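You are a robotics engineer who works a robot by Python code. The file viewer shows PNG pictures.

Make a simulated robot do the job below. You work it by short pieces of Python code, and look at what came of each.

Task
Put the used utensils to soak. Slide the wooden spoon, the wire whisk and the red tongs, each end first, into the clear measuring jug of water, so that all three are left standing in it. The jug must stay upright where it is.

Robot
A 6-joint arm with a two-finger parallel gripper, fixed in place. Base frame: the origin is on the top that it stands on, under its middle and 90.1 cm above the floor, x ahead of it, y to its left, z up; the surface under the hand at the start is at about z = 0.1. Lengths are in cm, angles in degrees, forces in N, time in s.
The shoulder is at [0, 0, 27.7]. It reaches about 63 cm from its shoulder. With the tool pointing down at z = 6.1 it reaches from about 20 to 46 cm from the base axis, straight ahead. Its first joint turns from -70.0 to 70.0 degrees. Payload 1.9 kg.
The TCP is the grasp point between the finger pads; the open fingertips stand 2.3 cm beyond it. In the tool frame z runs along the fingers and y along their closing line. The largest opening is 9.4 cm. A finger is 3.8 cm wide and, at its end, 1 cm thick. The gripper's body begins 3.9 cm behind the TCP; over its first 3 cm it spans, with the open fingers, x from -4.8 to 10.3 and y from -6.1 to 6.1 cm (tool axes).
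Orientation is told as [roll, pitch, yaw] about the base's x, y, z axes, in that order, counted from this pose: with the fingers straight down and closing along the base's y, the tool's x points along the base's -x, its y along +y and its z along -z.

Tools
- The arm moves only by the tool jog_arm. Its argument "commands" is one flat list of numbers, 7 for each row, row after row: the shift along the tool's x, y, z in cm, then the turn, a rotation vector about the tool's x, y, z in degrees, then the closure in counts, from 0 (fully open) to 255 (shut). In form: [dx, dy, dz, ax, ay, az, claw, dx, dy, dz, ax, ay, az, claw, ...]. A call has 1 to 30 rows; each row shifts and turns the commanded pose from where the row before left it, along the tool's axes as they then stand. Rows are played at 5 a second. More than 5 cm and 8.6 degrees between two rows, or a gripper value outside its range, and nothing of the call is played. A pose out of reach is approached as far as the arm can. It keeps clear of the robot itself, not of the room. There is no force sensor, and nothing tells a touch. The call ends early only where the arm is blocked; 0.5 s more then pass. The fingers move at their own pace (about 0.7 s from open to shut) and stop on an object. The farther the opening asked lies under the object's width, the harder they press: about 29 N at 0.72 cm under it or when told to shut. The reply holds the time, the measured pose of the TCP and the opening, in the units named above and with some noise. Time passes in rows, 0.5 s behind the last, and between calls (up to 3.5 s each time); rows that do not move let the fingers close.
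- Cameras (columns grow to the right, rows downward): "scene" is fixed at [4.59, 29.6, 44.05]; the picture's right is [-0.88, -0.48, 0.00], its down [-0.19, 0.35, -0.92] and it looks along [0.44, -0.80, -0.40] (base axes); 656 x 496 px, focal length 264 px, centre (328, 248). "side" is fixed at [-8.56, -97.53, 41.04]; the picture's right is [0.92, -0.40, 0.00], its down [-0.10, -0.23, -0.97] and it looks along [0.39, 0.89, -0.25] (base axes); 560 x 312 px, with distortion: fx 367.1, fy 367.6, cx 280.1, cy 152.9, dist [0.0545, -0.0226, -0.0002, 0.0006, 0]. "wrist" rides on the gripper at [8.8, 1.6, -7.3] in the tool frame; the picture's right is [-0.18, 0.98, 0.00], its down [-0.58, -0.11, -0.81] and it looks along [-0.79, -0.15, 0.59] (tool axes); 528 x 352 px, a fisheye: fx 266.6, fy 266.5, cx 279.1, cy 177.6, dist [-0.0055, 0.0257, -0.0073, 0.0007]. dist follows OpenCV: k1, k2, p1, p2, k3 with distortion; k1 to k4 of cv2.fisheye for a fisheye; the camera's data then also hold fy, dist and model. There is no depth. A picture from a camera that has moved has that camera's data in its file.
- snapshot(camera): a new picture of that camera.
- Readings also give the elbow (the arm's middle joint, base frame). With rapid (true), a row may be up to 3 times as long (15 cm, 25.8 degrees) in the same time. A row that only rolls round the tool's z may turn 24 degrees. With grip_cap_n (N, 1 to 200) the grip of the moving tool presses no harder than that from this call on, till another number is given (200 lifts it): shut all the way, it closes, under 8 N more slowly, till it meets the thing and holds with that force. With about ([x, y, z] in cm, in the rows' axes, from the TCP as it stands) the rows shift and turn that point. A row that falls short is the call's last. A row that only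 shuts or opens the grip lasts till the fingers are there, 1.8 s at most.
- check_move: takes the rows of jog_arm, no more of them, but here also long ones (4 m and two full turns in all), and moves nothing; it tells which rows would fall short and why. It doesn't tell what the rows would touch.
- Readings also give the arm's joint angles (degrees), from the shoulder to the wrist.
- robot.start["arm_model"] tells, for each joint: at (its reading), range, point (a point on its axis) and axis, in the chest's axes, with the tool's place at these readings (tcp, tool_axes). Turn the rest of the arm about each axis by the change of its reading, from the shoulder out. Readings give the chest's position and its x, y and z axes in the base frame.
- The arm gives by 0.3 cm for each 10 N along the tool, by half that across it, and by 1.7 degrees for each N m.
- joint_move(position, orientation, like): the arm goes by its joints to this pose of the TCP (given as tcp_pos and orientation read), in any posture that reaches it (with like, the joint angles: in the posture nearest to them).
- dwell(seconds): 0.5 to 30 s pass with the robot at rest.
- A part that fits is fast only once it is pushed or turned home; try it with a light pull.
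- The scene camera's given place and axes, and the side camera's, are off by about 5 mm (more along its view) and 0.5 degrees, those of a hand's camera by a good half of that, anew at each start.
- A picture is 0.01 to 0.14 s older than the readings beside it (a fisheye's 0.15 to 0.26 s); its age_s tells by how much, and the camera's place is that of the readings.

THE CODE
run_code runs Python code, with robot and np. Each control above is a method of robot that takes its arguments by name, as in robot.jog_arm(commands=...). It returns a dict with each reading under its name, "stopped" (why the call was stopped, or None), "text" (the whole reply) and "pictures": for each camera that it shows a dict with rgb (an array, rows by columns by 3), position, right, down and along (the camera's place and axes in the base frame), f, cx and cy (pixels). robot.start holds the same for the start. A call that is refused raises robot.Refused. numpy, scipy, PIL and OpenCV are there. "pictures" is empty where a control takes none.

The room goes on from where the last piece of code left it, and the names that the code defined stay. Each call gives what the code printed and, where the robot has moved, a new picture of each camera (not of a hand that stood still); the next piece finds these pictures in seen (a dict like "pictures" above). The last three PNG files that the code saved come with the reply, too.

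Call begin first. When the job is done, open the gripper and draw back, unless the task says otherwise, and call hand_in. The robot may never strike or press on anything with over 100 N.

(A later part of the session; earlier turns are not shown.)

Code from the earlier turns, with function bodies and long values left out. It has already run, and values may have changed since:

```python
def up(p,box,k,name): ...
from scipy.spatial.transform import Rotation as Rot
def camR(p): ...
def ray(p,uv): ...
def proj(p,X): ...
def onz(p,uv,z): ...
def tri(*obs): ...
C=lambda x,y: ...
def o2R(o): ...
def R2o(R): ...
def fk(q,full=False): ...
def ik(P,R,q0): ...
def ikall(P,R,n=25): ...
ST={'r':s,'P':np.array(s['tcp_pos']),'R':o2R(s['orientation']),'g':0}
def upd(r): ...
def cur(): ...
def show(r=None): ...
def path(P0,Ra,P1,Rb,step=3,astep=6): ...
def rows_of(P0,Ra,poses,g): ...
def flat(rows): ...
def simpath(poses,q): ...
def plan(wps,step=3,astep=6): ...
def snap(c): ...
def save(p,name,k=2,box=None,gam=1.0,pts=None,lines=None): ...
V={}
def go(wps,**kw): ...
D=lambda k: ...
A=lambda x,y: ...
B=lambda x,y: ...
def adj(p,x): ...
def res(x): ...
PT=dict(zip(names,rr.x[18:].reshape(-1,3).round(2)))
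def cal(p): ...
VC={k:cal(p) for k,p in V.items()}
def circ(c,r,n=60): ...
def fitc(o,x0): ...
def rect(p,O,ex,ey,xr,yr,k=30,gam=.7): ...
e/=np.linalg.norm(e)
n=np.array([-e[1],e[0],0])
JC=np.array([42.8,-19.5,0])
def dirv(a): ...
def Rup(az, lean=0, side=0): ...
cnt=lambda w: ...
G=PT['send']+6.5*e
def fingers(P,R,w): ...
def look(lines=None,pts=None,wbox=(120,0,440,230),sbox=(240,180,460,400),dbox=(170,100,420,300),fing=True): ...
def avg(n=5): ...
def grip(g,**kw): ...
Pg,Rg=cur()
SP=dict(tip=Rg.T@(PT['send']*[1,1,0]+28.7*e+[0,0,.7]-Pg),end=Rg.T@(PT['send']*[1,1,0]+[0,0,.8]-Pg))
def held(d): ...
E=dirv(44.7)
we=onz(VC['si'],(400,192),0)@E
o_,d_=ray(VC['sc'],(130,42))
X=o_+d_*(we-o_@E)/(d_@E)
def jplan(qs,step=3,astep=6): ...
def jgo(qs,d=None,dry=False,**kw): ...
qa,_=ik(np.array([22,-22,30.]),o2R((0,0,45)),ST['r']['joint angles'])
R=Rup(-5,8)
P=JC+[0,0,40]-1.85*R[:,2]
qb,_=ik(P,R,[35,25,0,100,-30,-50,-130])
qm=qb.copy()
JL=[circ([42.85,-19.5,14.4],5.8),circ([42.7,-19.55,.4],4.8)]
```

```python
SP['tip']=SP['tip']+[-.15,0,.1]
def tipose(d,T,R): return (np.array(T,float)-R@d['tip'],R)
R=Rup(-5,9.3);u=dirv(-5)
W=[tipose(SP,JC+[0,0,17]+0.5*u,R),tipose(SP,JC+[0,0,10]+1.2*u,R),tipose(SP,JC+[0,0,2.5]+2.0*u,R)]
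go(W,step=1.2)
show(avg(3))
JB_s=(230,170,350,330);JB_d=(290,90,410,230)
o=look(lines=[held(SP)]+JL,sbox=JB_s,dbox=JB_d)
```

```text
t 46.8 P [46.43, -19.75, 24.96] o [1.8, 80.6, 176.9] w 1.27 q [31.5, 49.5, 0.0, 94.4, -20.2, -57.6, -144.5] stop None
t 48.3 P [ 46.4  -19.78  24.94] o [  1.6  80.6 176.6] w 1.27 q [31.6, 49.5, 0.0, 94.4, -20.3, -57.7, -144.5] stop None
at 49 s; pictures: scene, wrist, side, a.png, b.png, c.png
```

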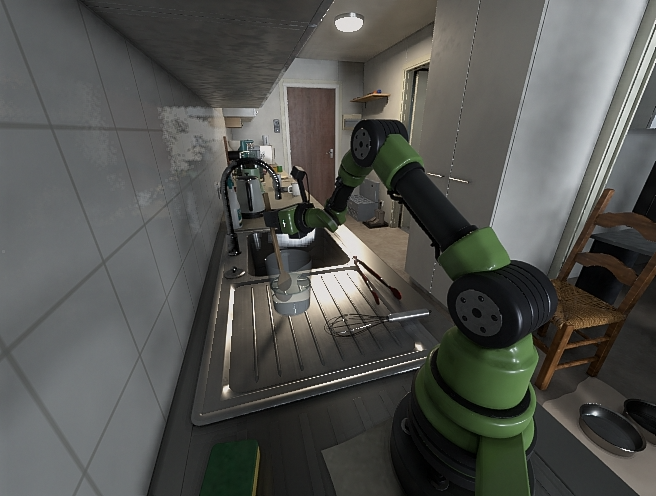

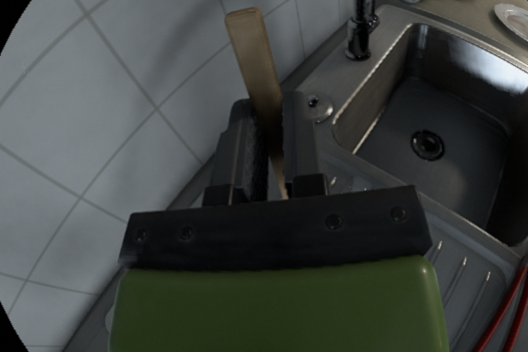

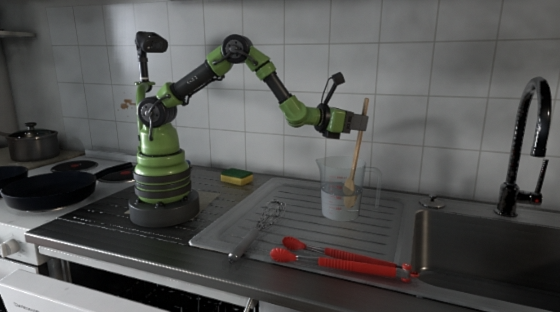

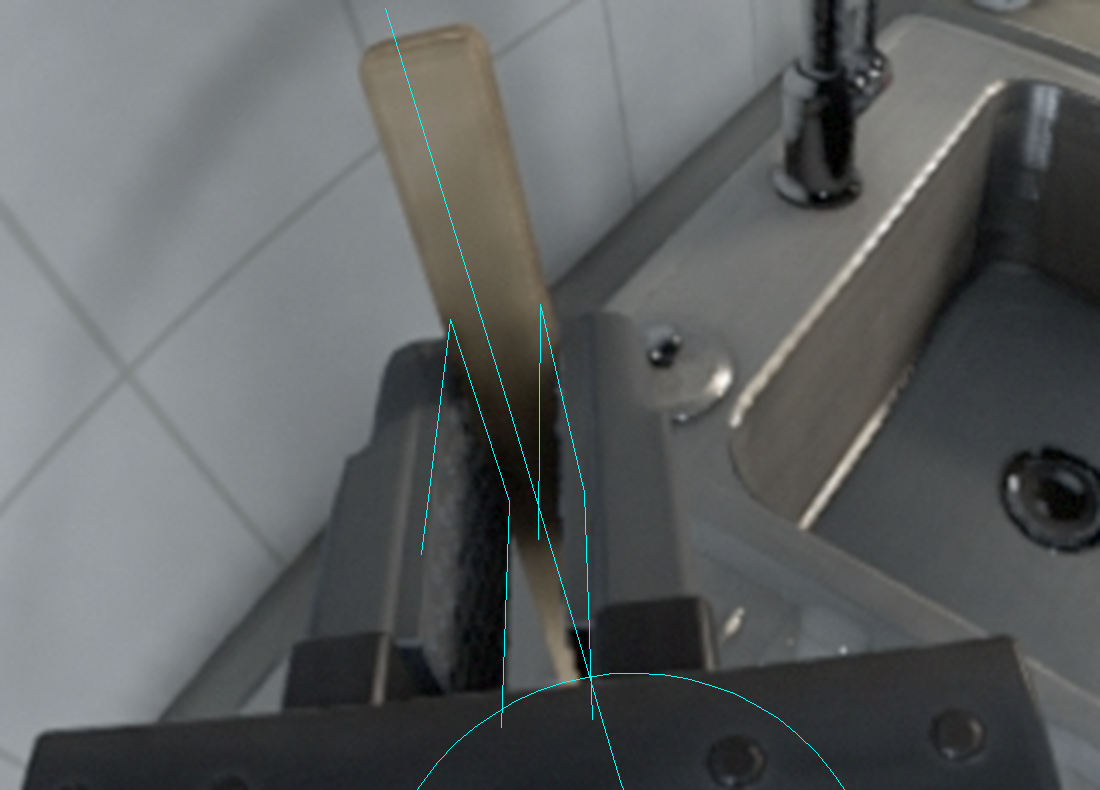

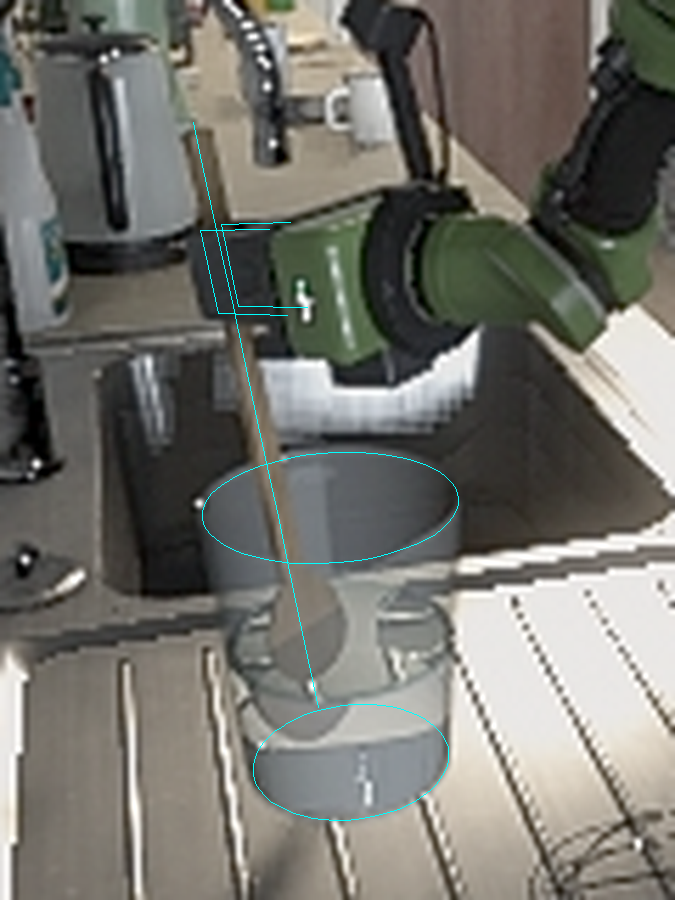

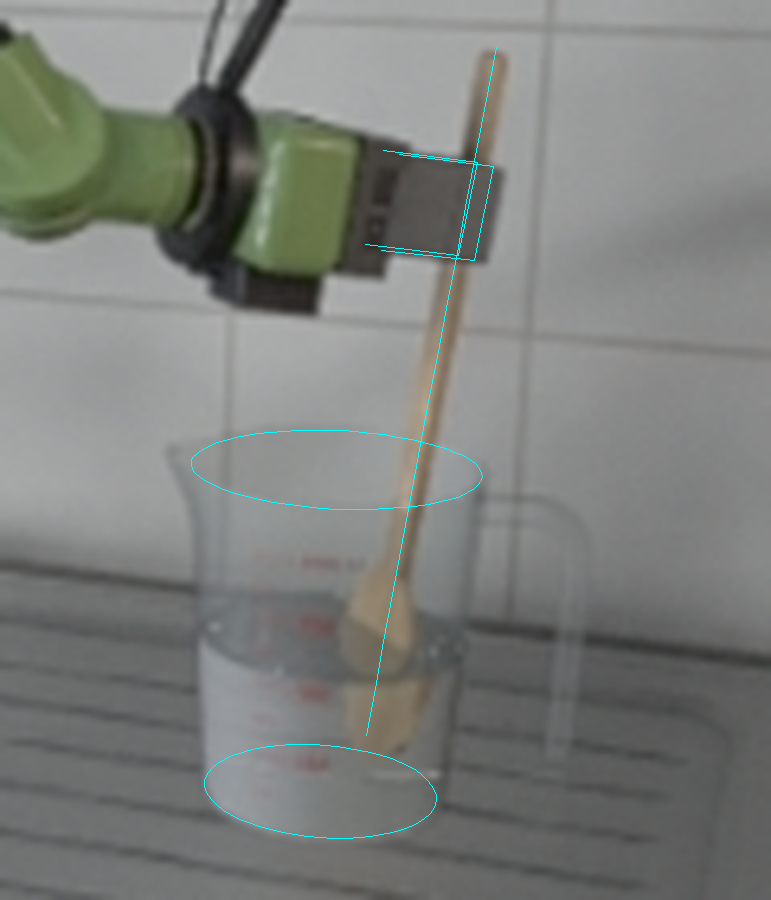

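```python
go([tipose(SP,JC+[0,0,1.6]+2.5*u,R),tipose(SP,JC+[0,0,.7]+2.5*u,R)],step=.3)
show(avg(3));P_,R_=cur();print(P_+R_@SP['tip'])
p=snap('wrist');save(p,'d.png',3,box=(200,0,340,120))
for w in(1.6,2.0,3.5):grip(cnt(w))
o=look(lines=JL,sbox=JB_s,dbox=JB_d,fing=False)
```

```text
t 50.9 P [46.81, -19.75, 23.14] o [1.6, 80.6, 176.6] w 1.28 q [31.0, 53.2, 0.0, 92.3, -18.5, -58.9, -145.6] stop None
t 52.4 P [ 46.81 -19.75  23.12] o [  1.6  80.6 176.6] w 1.28 q [31.0, 53.2, 0.0, 92.3, -18.5, -58.9, -145.6] stop None
[ 45.13988126 -19.77637683   0.76804341]
t 53.5 P [46.81, -19.76, 23.1] o [-0.3, 81.0, 174.9] w 1.6 q [31.0, 53.4, 0.0, 92.3, -18.1, -59.7, -145.3] stop None
t 54.7 P [46.81, -19.76, 23.11] o [-0.3, 81.0, 174.9] w 2.0 q [31.0, 53.4, 0.0, 92.3, -18.1, -59.7, -145.3] stop None
t 55.9 P [46.81, -19.76, 23.11] o [-0.3, 81.0, 174.9] w 3.51 q [31.0, 53.4, 0.0, 92.3, -18.1, -59.7, -145.3] stop None
at 56 s; pictures: scene, wrist, side, a.png, b.png, c.png
```

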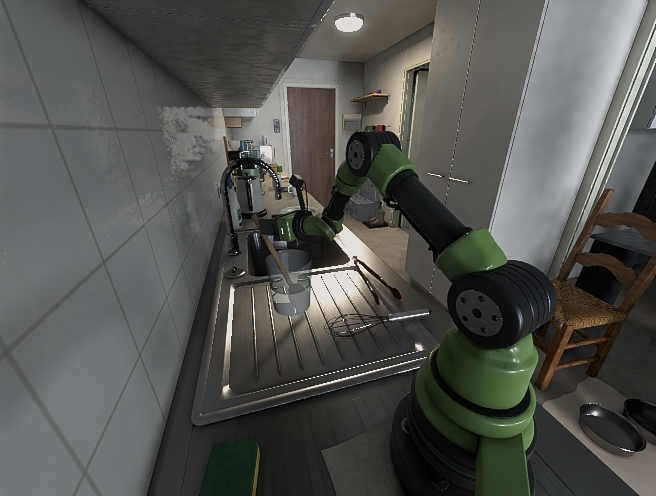

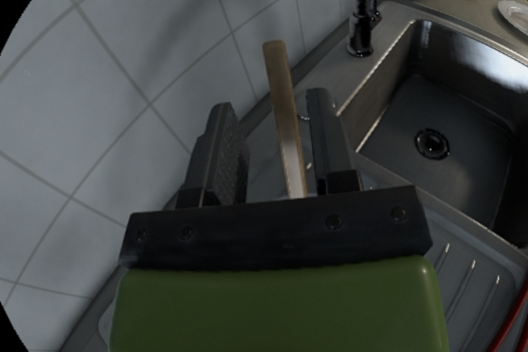

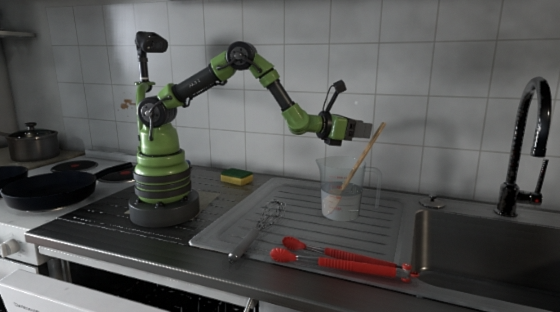

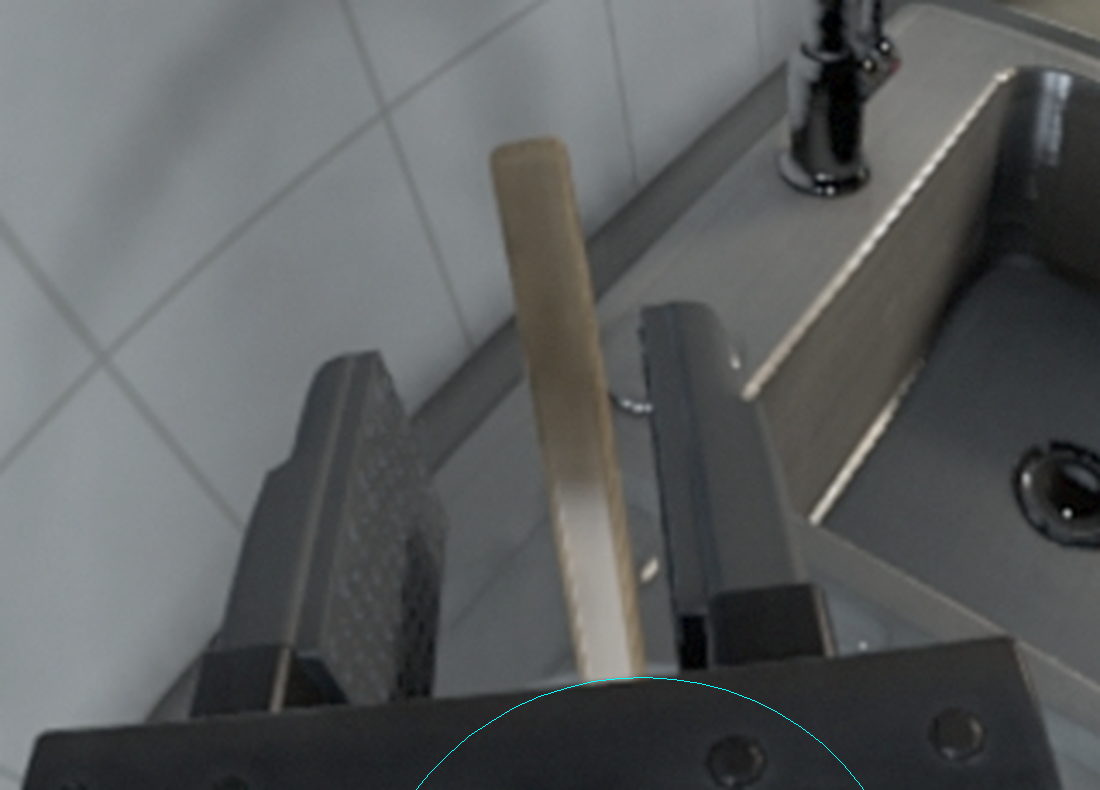

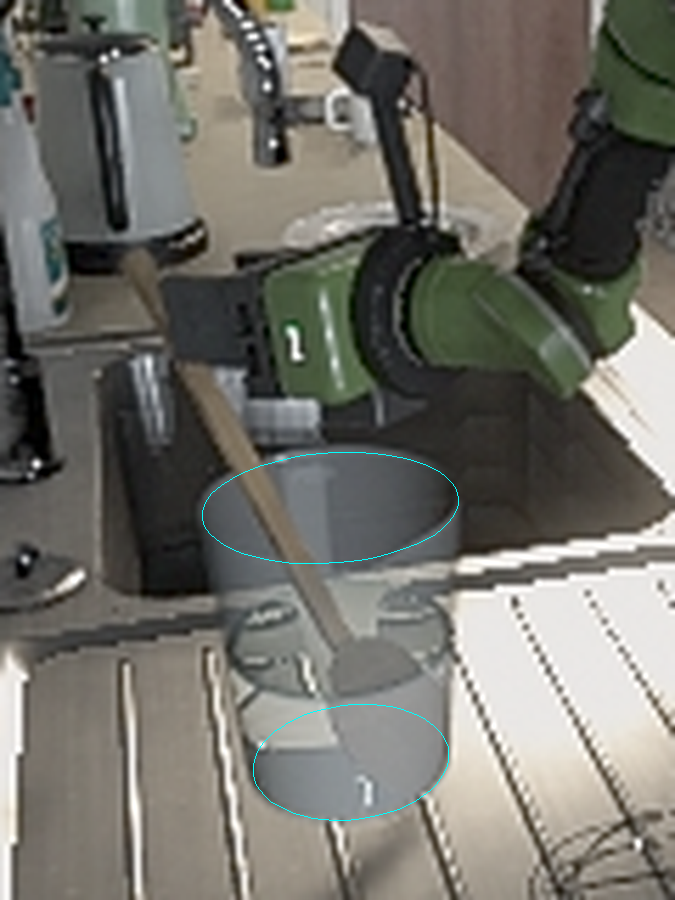

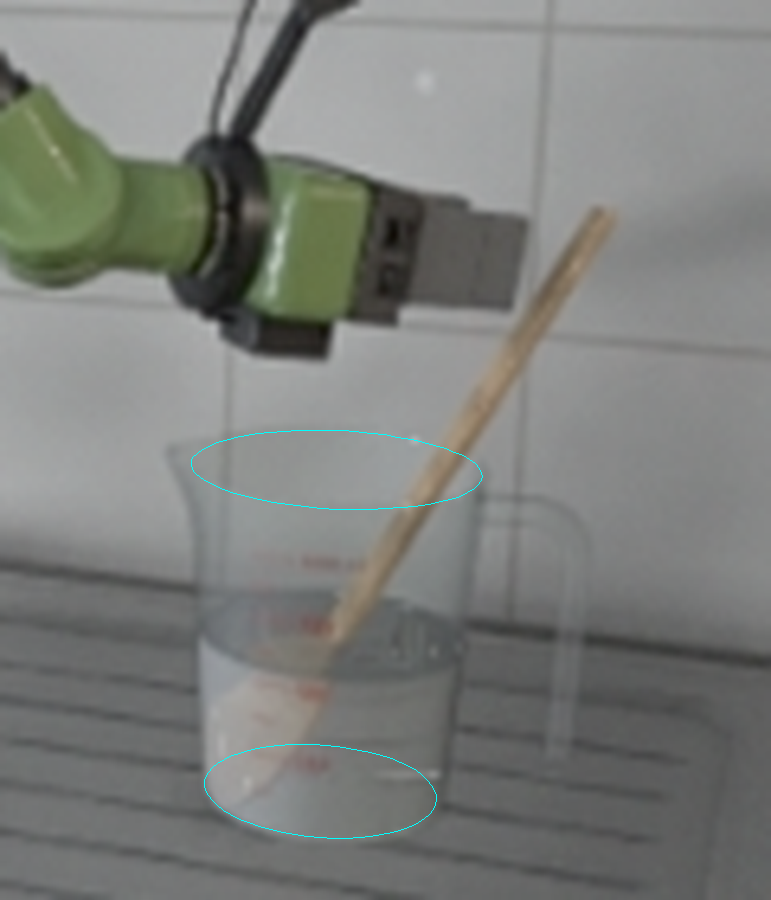

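```python
P_,R_=cur()
go([(P_-5*u+[0,0,2],R_),(np.array([38,-19,31.]),Rup(-10,20))],g=cnt(6),step=2)
show(avg(2))
o=look(lines=JL,wbox=(150,40,450,230),sbox=JB_s,dbox=JB_d,fing=False);V['s1']=o
```

```text
t 58.6 P [38.0, -19.07, 31.07] o [0.0, 69.8, 169.6] w 5.99 q [35.5, 23.8, 0.0, 114.7, -33.9, -40.3, -140.0] stop None
t 59.6 P [ 38.01 -19.07  31.07] o [1.000e-01 6.980e+01 1.696e+02] w 5.99 q [35.4, 23.8, 0.0, 114.7, -33.8, -40.4, -140.1] stop None
at 60 s; pictures: scene, wrist, side, a.png, b.png, c.png
```

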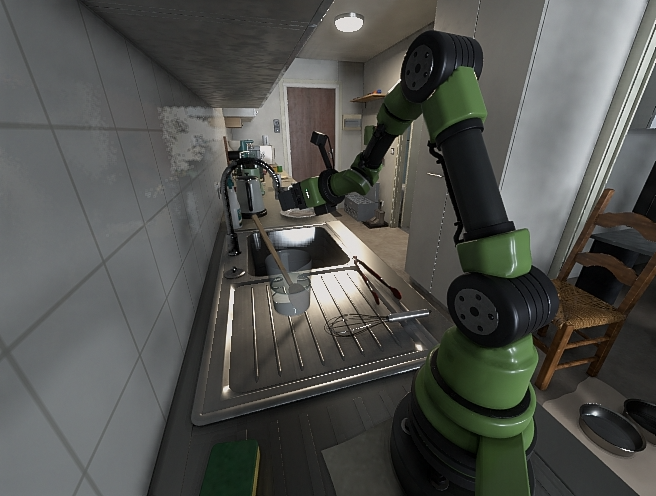

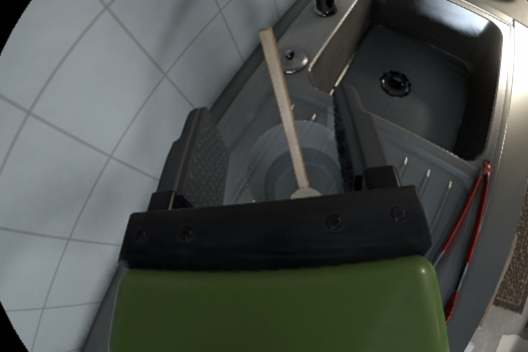

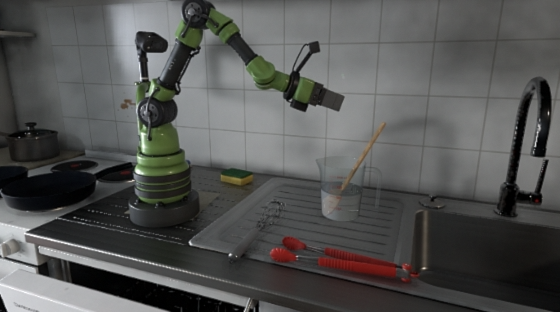

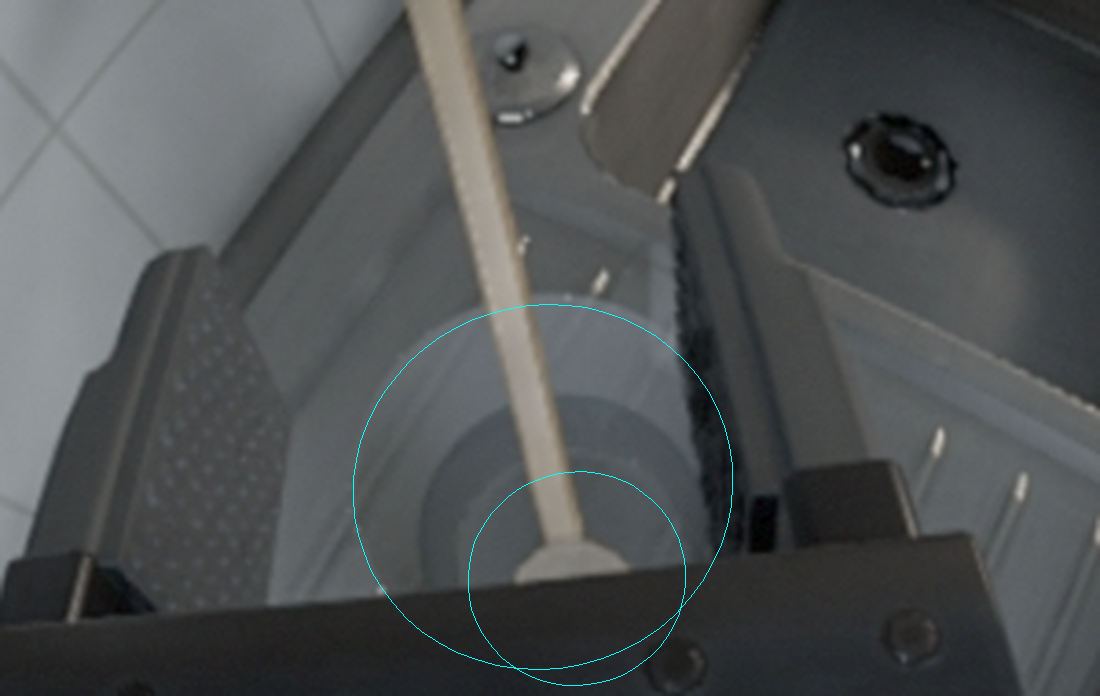

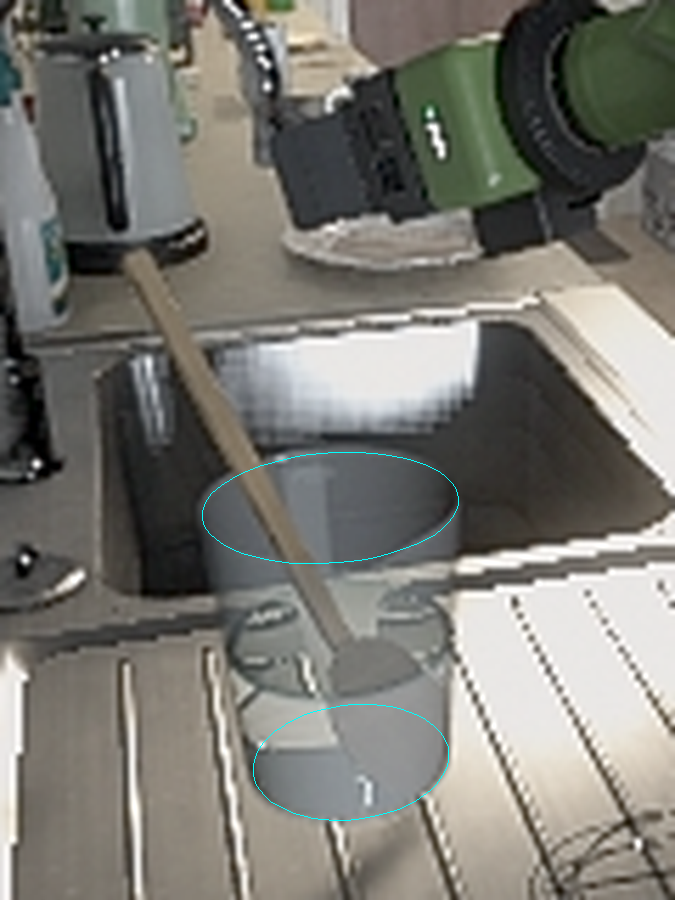

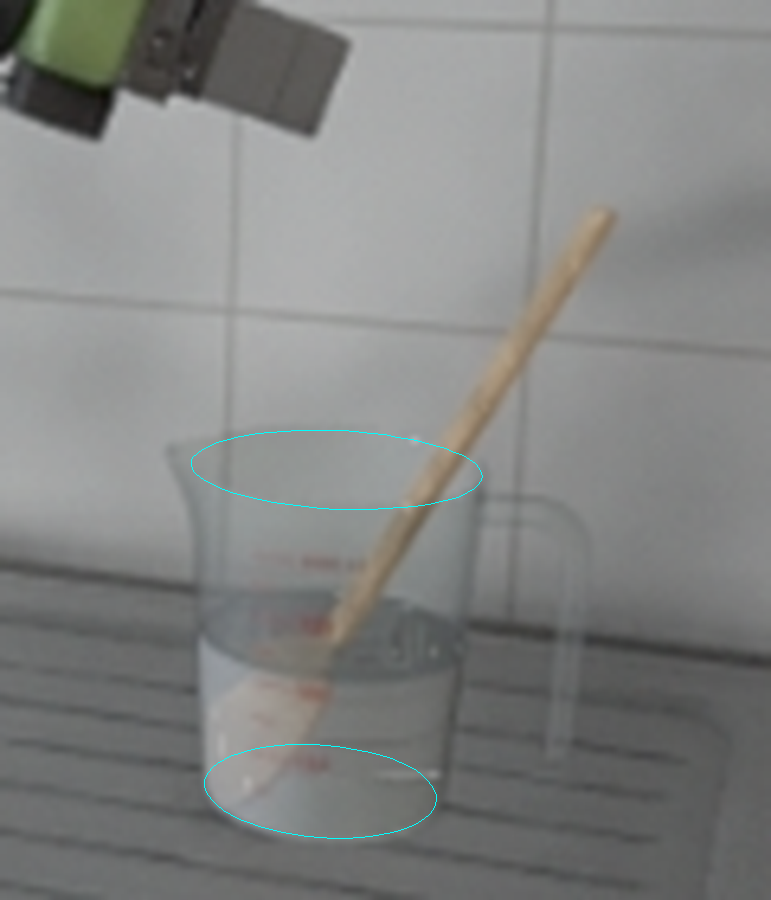

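```python
def inv(box):
    k=min(1100/(box[2]-box[0]),900/(box[3]-box[1]))
    return lambda x,y:(box[0]+(x+.5)/k-.5,box[1]+(y+.5)/k-.5)
fs,fd,fw=inv(JB_s),inv(JB_d),inv((150,40,450,230))
end=tri((o['scene'],fs(135,255)),(o['side'],fd(605,210)),(o['wrist'],(266,30)));print(end)
def line3(obs):
    N=[];b=[]
    for p,a1,a2 in obs:
        o1,d1=ray(p,a1);_,d2=ray(p,a2);n=np.cross(d1,d2);n/=np.linalg.norm(n);N.append(n);b.append(n@o1)
    N=np.array(N);b=np.array(b)
    return lambda z:np.r_[np.linalg.lstsq(N[:,:2],b-N[:,2]*z,rcond=None)[0],z]
Ls=line3([(o['scene'],fs(135,255),fs(342,640)),(o['side'],fd(605,210),fd(340,630)),(o['wrist'],fw(435,0),fw(563,540))])
for z in(0.6,4,7,14.4,20,24):print((Ls(z)-JC).round(2))
q=np.array(ST['r']['joint angles']);q1=q.copy();q1[0]=50
# whisk
WN=PT['send']*[1,1,0]+5.0*e-4.8*n+[0,0,2.25];WE=PT['send']*[1,1,0]-6.5*e-4.95*n+[0,0,1.65]
wd=(WN-WE)/np.linalg.norm(WN-WE);print(WN,WE,wd,np.degrees(np.arctan2(wd[1],wd[0])))
GW=WN-5*wd;print(GW,np.degrees(np.arctan2(GW[1],GW[0])))
qh,er=ik(GW+[0,0,9],o2R((0,0,45.3)),[60,45,0,120,0,10,-105]);print(qh,er)
jgo([q1,qh],dry=True)
```

```text
(array([ 54.42, -20.77,  24.22]), [0.05, 0.09, 0.08])
[-4.1   0.24  0.6 ]
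[-1.84  0.03  4.  ]
[ 0.16 -0.16  7.  ]
[ 5.09 -0.63 14.4 ]
[ 8.82 -0.98 20.  ]
[11.49 -1.24 24.  ]
[ 16.89023369 -24.40109159   2.25      ] [  8.82601131 -32.60114143   1.65      ] [0.70022485 0.71201889 0.05209863] 45.47848187022414
[ 13.38910945 -27.96118603   1.98950687] -64.41274416100619
[  64.4   43.9    0.   109.    -8.    31.4 -117.7] 0.0
0 [  39.   24.    0.  115.  -34.  -40. -140.] [ 36.7 -21.5  31.1] cam [ 32.5 -22.   43.5]
2 [  46.   24.    0.  115.  -34.  -40. -140.] [ 33.7 -26.   31.1] cam [ 29.5 -26.   43.5]
4 [  51.   25.    0.  114.  -33.  -37. -139.] [ 31.2 -29.1  30. ] cam [ 27.2 -29.4  42.5]
6 [  52.   27.    0.  114.  -30.  -30. -137.] [ 29.5 -30.9  27.7] cam [ 25.8 -32.2  40.2]
8 [  53.   29.    0.  113.  -28.  -23. -135.] [ 27.6 -32.2  25.4] cam [ 24.  -34.6  37.8]
10 [  55.   30.    0.  113.  -25.  -16. -133.] [ 25.6 -33.1  23.1] cam [ 21.8 -36.5  35.2]
12 [  56.   32.    0.  112.  -23.  -10. -130.] [ 23.5 -33.5  20.9] cam [ 19.4 -37.9  32.6]
14 [  58.   34.    0.  112.  -20.   -3. -128.] [ 21.4 -33.5  18.8] cam [ 16.8 -38.6  30. ]
16 [  59.   36.    0.  111.  -18.    4. -126.] [ 19.4 -33.1  16.8] cam [ 14.2 -38.8  27.4]
18 [  60.   38.    0.  111.  -15.   11. -124.] [ 17.5 -32.2  15. ] cam [ 11.6 -38.4  25. ]
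20 [  62.   40.    0.  110.  -13.   18. -122.] [ 15.8 -31.1  13.4] cam [  9.1 -37.5  22.7]
22 [  63.   42.    0.  110.  -10.   25. -120.] [ 14.4 -29.7  12.1] cam [  6.8 -36.1  20.7]
24 [  64.   44.    0.  109.   -8.   31. -118.] [ 13.3 -28.1  11. ] cam [  4.9 -34.2  19.1]
24 [  64.   44.    0.  109.   -8.   31. -118.] [ 13.3 -28.1  11. ] cam [  4.9 -34.2  19.1]
every row is in reach
at 60 s; pictures: scene, wrist, side
```

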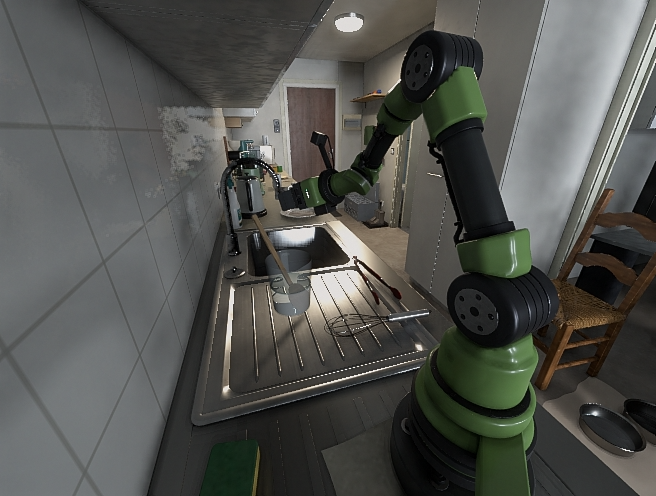

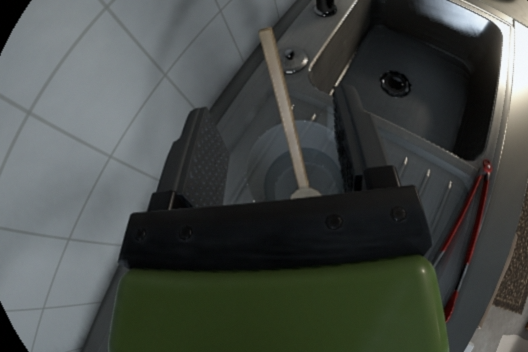

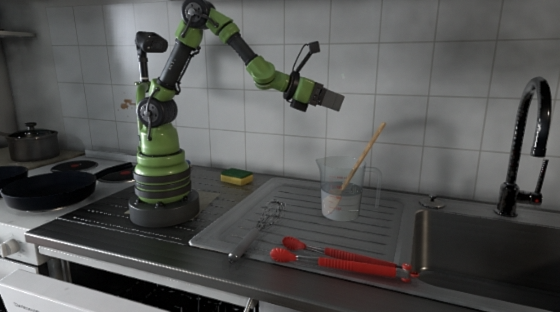

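```python
ST['g']=cnt(5)
jgo([q1,qh])
avg(2)
go([((GW[0],GW[1],6.5),(0,0,45.4))],step=1.5)
show(avg(3))
o=look(lines=[np.linspace(WE,WN+16.5*wd,20),np.linspace(WE,WN,10)+1.05*n,np.linspace(WE,WN,10)-1.05*n],sbox=(310,260,450,370),dbox=(190,180,310,280))
```

```text
t 65.7 P [13.35, -28.12, 10.92] o [0.1, 0.1, 45.6] w 5.01 q [64.6, 44.2, 0.0, 108.4, -8.4, 31.7, -118.0] stop None
t 67.8 P [13.48, -27.95, 6.36] o [0.1, 0.1, 45.2] w 5.01 q [64.3, 52.5, 0.0, 107.7, -6.2, 22.9, -114.9] stop None
t 69.3 P [ 13.48 -27.96   6.35] o [ 0.1  0.1 45.2] w 5.01 q [64.3, 52.5, 0.0, 107.7, -6.2, 22.9, -114.9] stop None
at 70 s; pictures: scene, wrist, side, a.png, b.png, c.png
```

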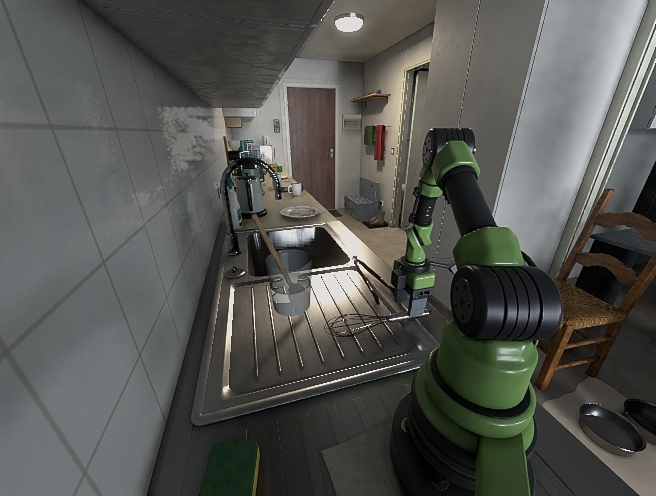

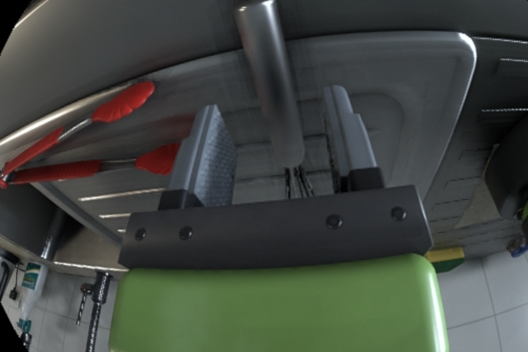

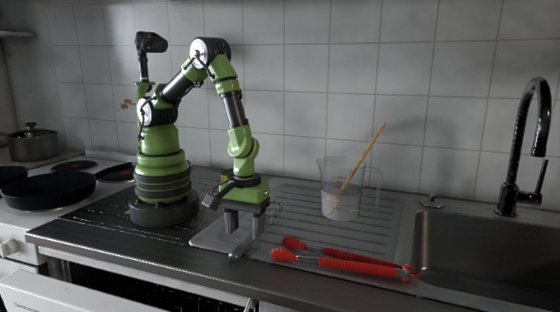

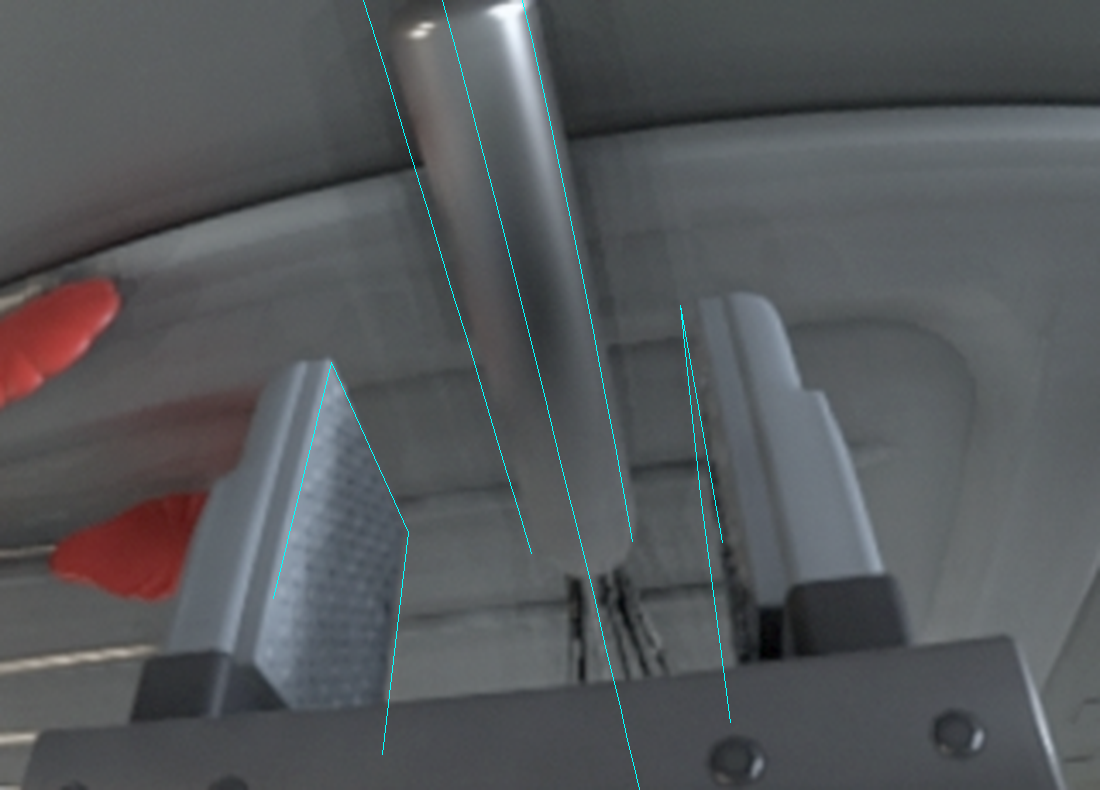

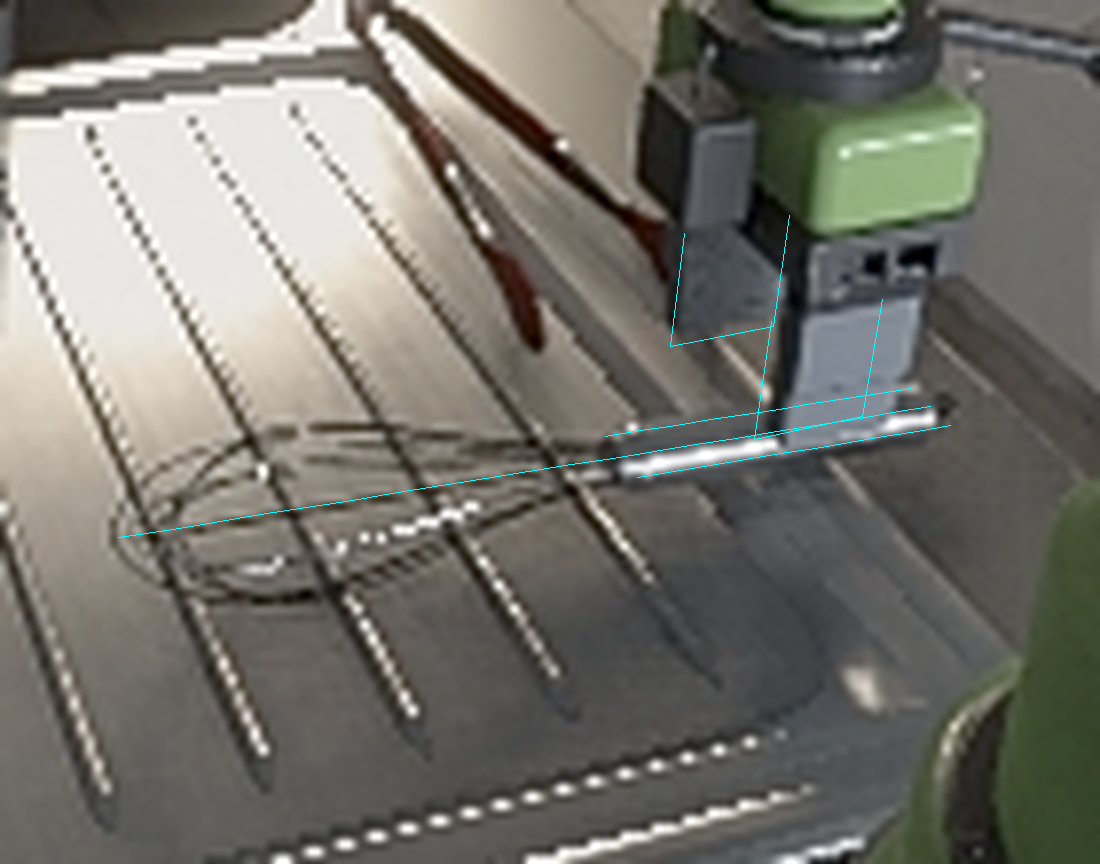

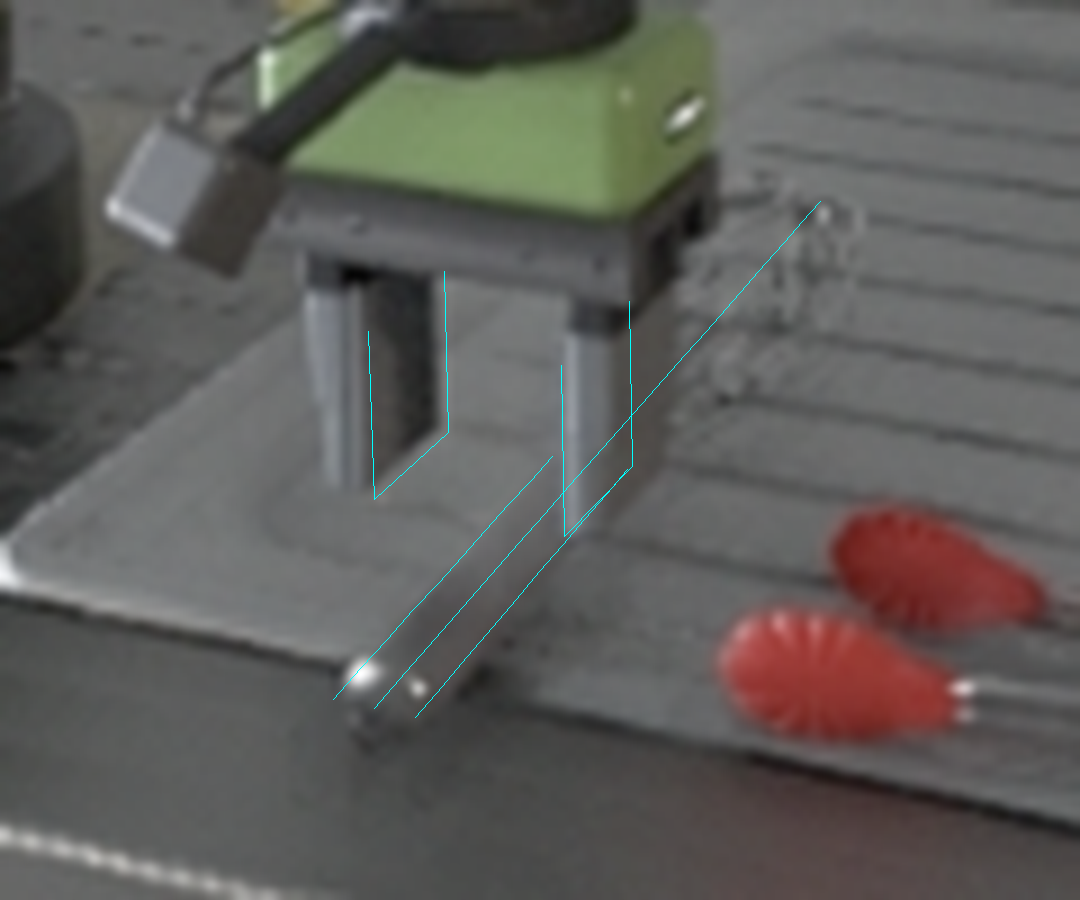

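```python
go([((GW[0],GW[1],3.0),(0,0,45.2))],step=.8)
show(avg(3))
grip(255,grip_cap_n=28)
avg(3);Pg,Rg=cur()
WK=dict(tip=Rg.T@(WN+16.7*wd-Pg),end=Rg.T@(WE-[0,0,.2]-Pg));print(WK)
go([((GW[0],GW[1],11),(0,0,45.2))],step=1.2)
show(avg(3))
o=look(lines=[held(WK)],sbox=(290,240,450,360),dbox=(190,150,330,270))
```

```text
t 71.3 P [13.23, -27.93, 3.26] o [0.1, 0.1, 45.2] w 5.01 q [64.5, 59.1, 0.0, 105.8, -5.0, 17.6, -113.6] stop None
t 72.8 P [ 13.25 -27.91   3.25] o [ 0.1  0.1 45.2] w 5.01 q [64.5, 59.1, 0.0, 105.8, -5.0, 17.5, -113.5] stop None
t 74.0 P [13.27, -27.9, 3.25] o [0.1, -0.2, 45.4] w 1.94 q [64.6, 59.1, 0.0, 105.8, -3.9, 17.6, -114.7] stop None
{'tip': array([-21.71706948,  -0.0930582 ,   0.20559881]), 'end': array([ 6.46683376, -0.15062842,  1.77717718])}
t 77.4 P [13.46, -28.16, 11.02] o [0.1, 0.0, 45.3] w 1.93 q [64.3, 43.7, 0.0, 108.9, -8.3, 31.9, -117.5] stop None
t 78.9 P [ 13.47 -28.17  11.03] o [ 0.1  0.  45.2] w 1.93 q [64.3, 43.7, 0.0, 108.8, -8.3, 31.9, -117.5] stop None
at 79 s; pictures: scene, wrist, side, a.png, b.png, c.png
```

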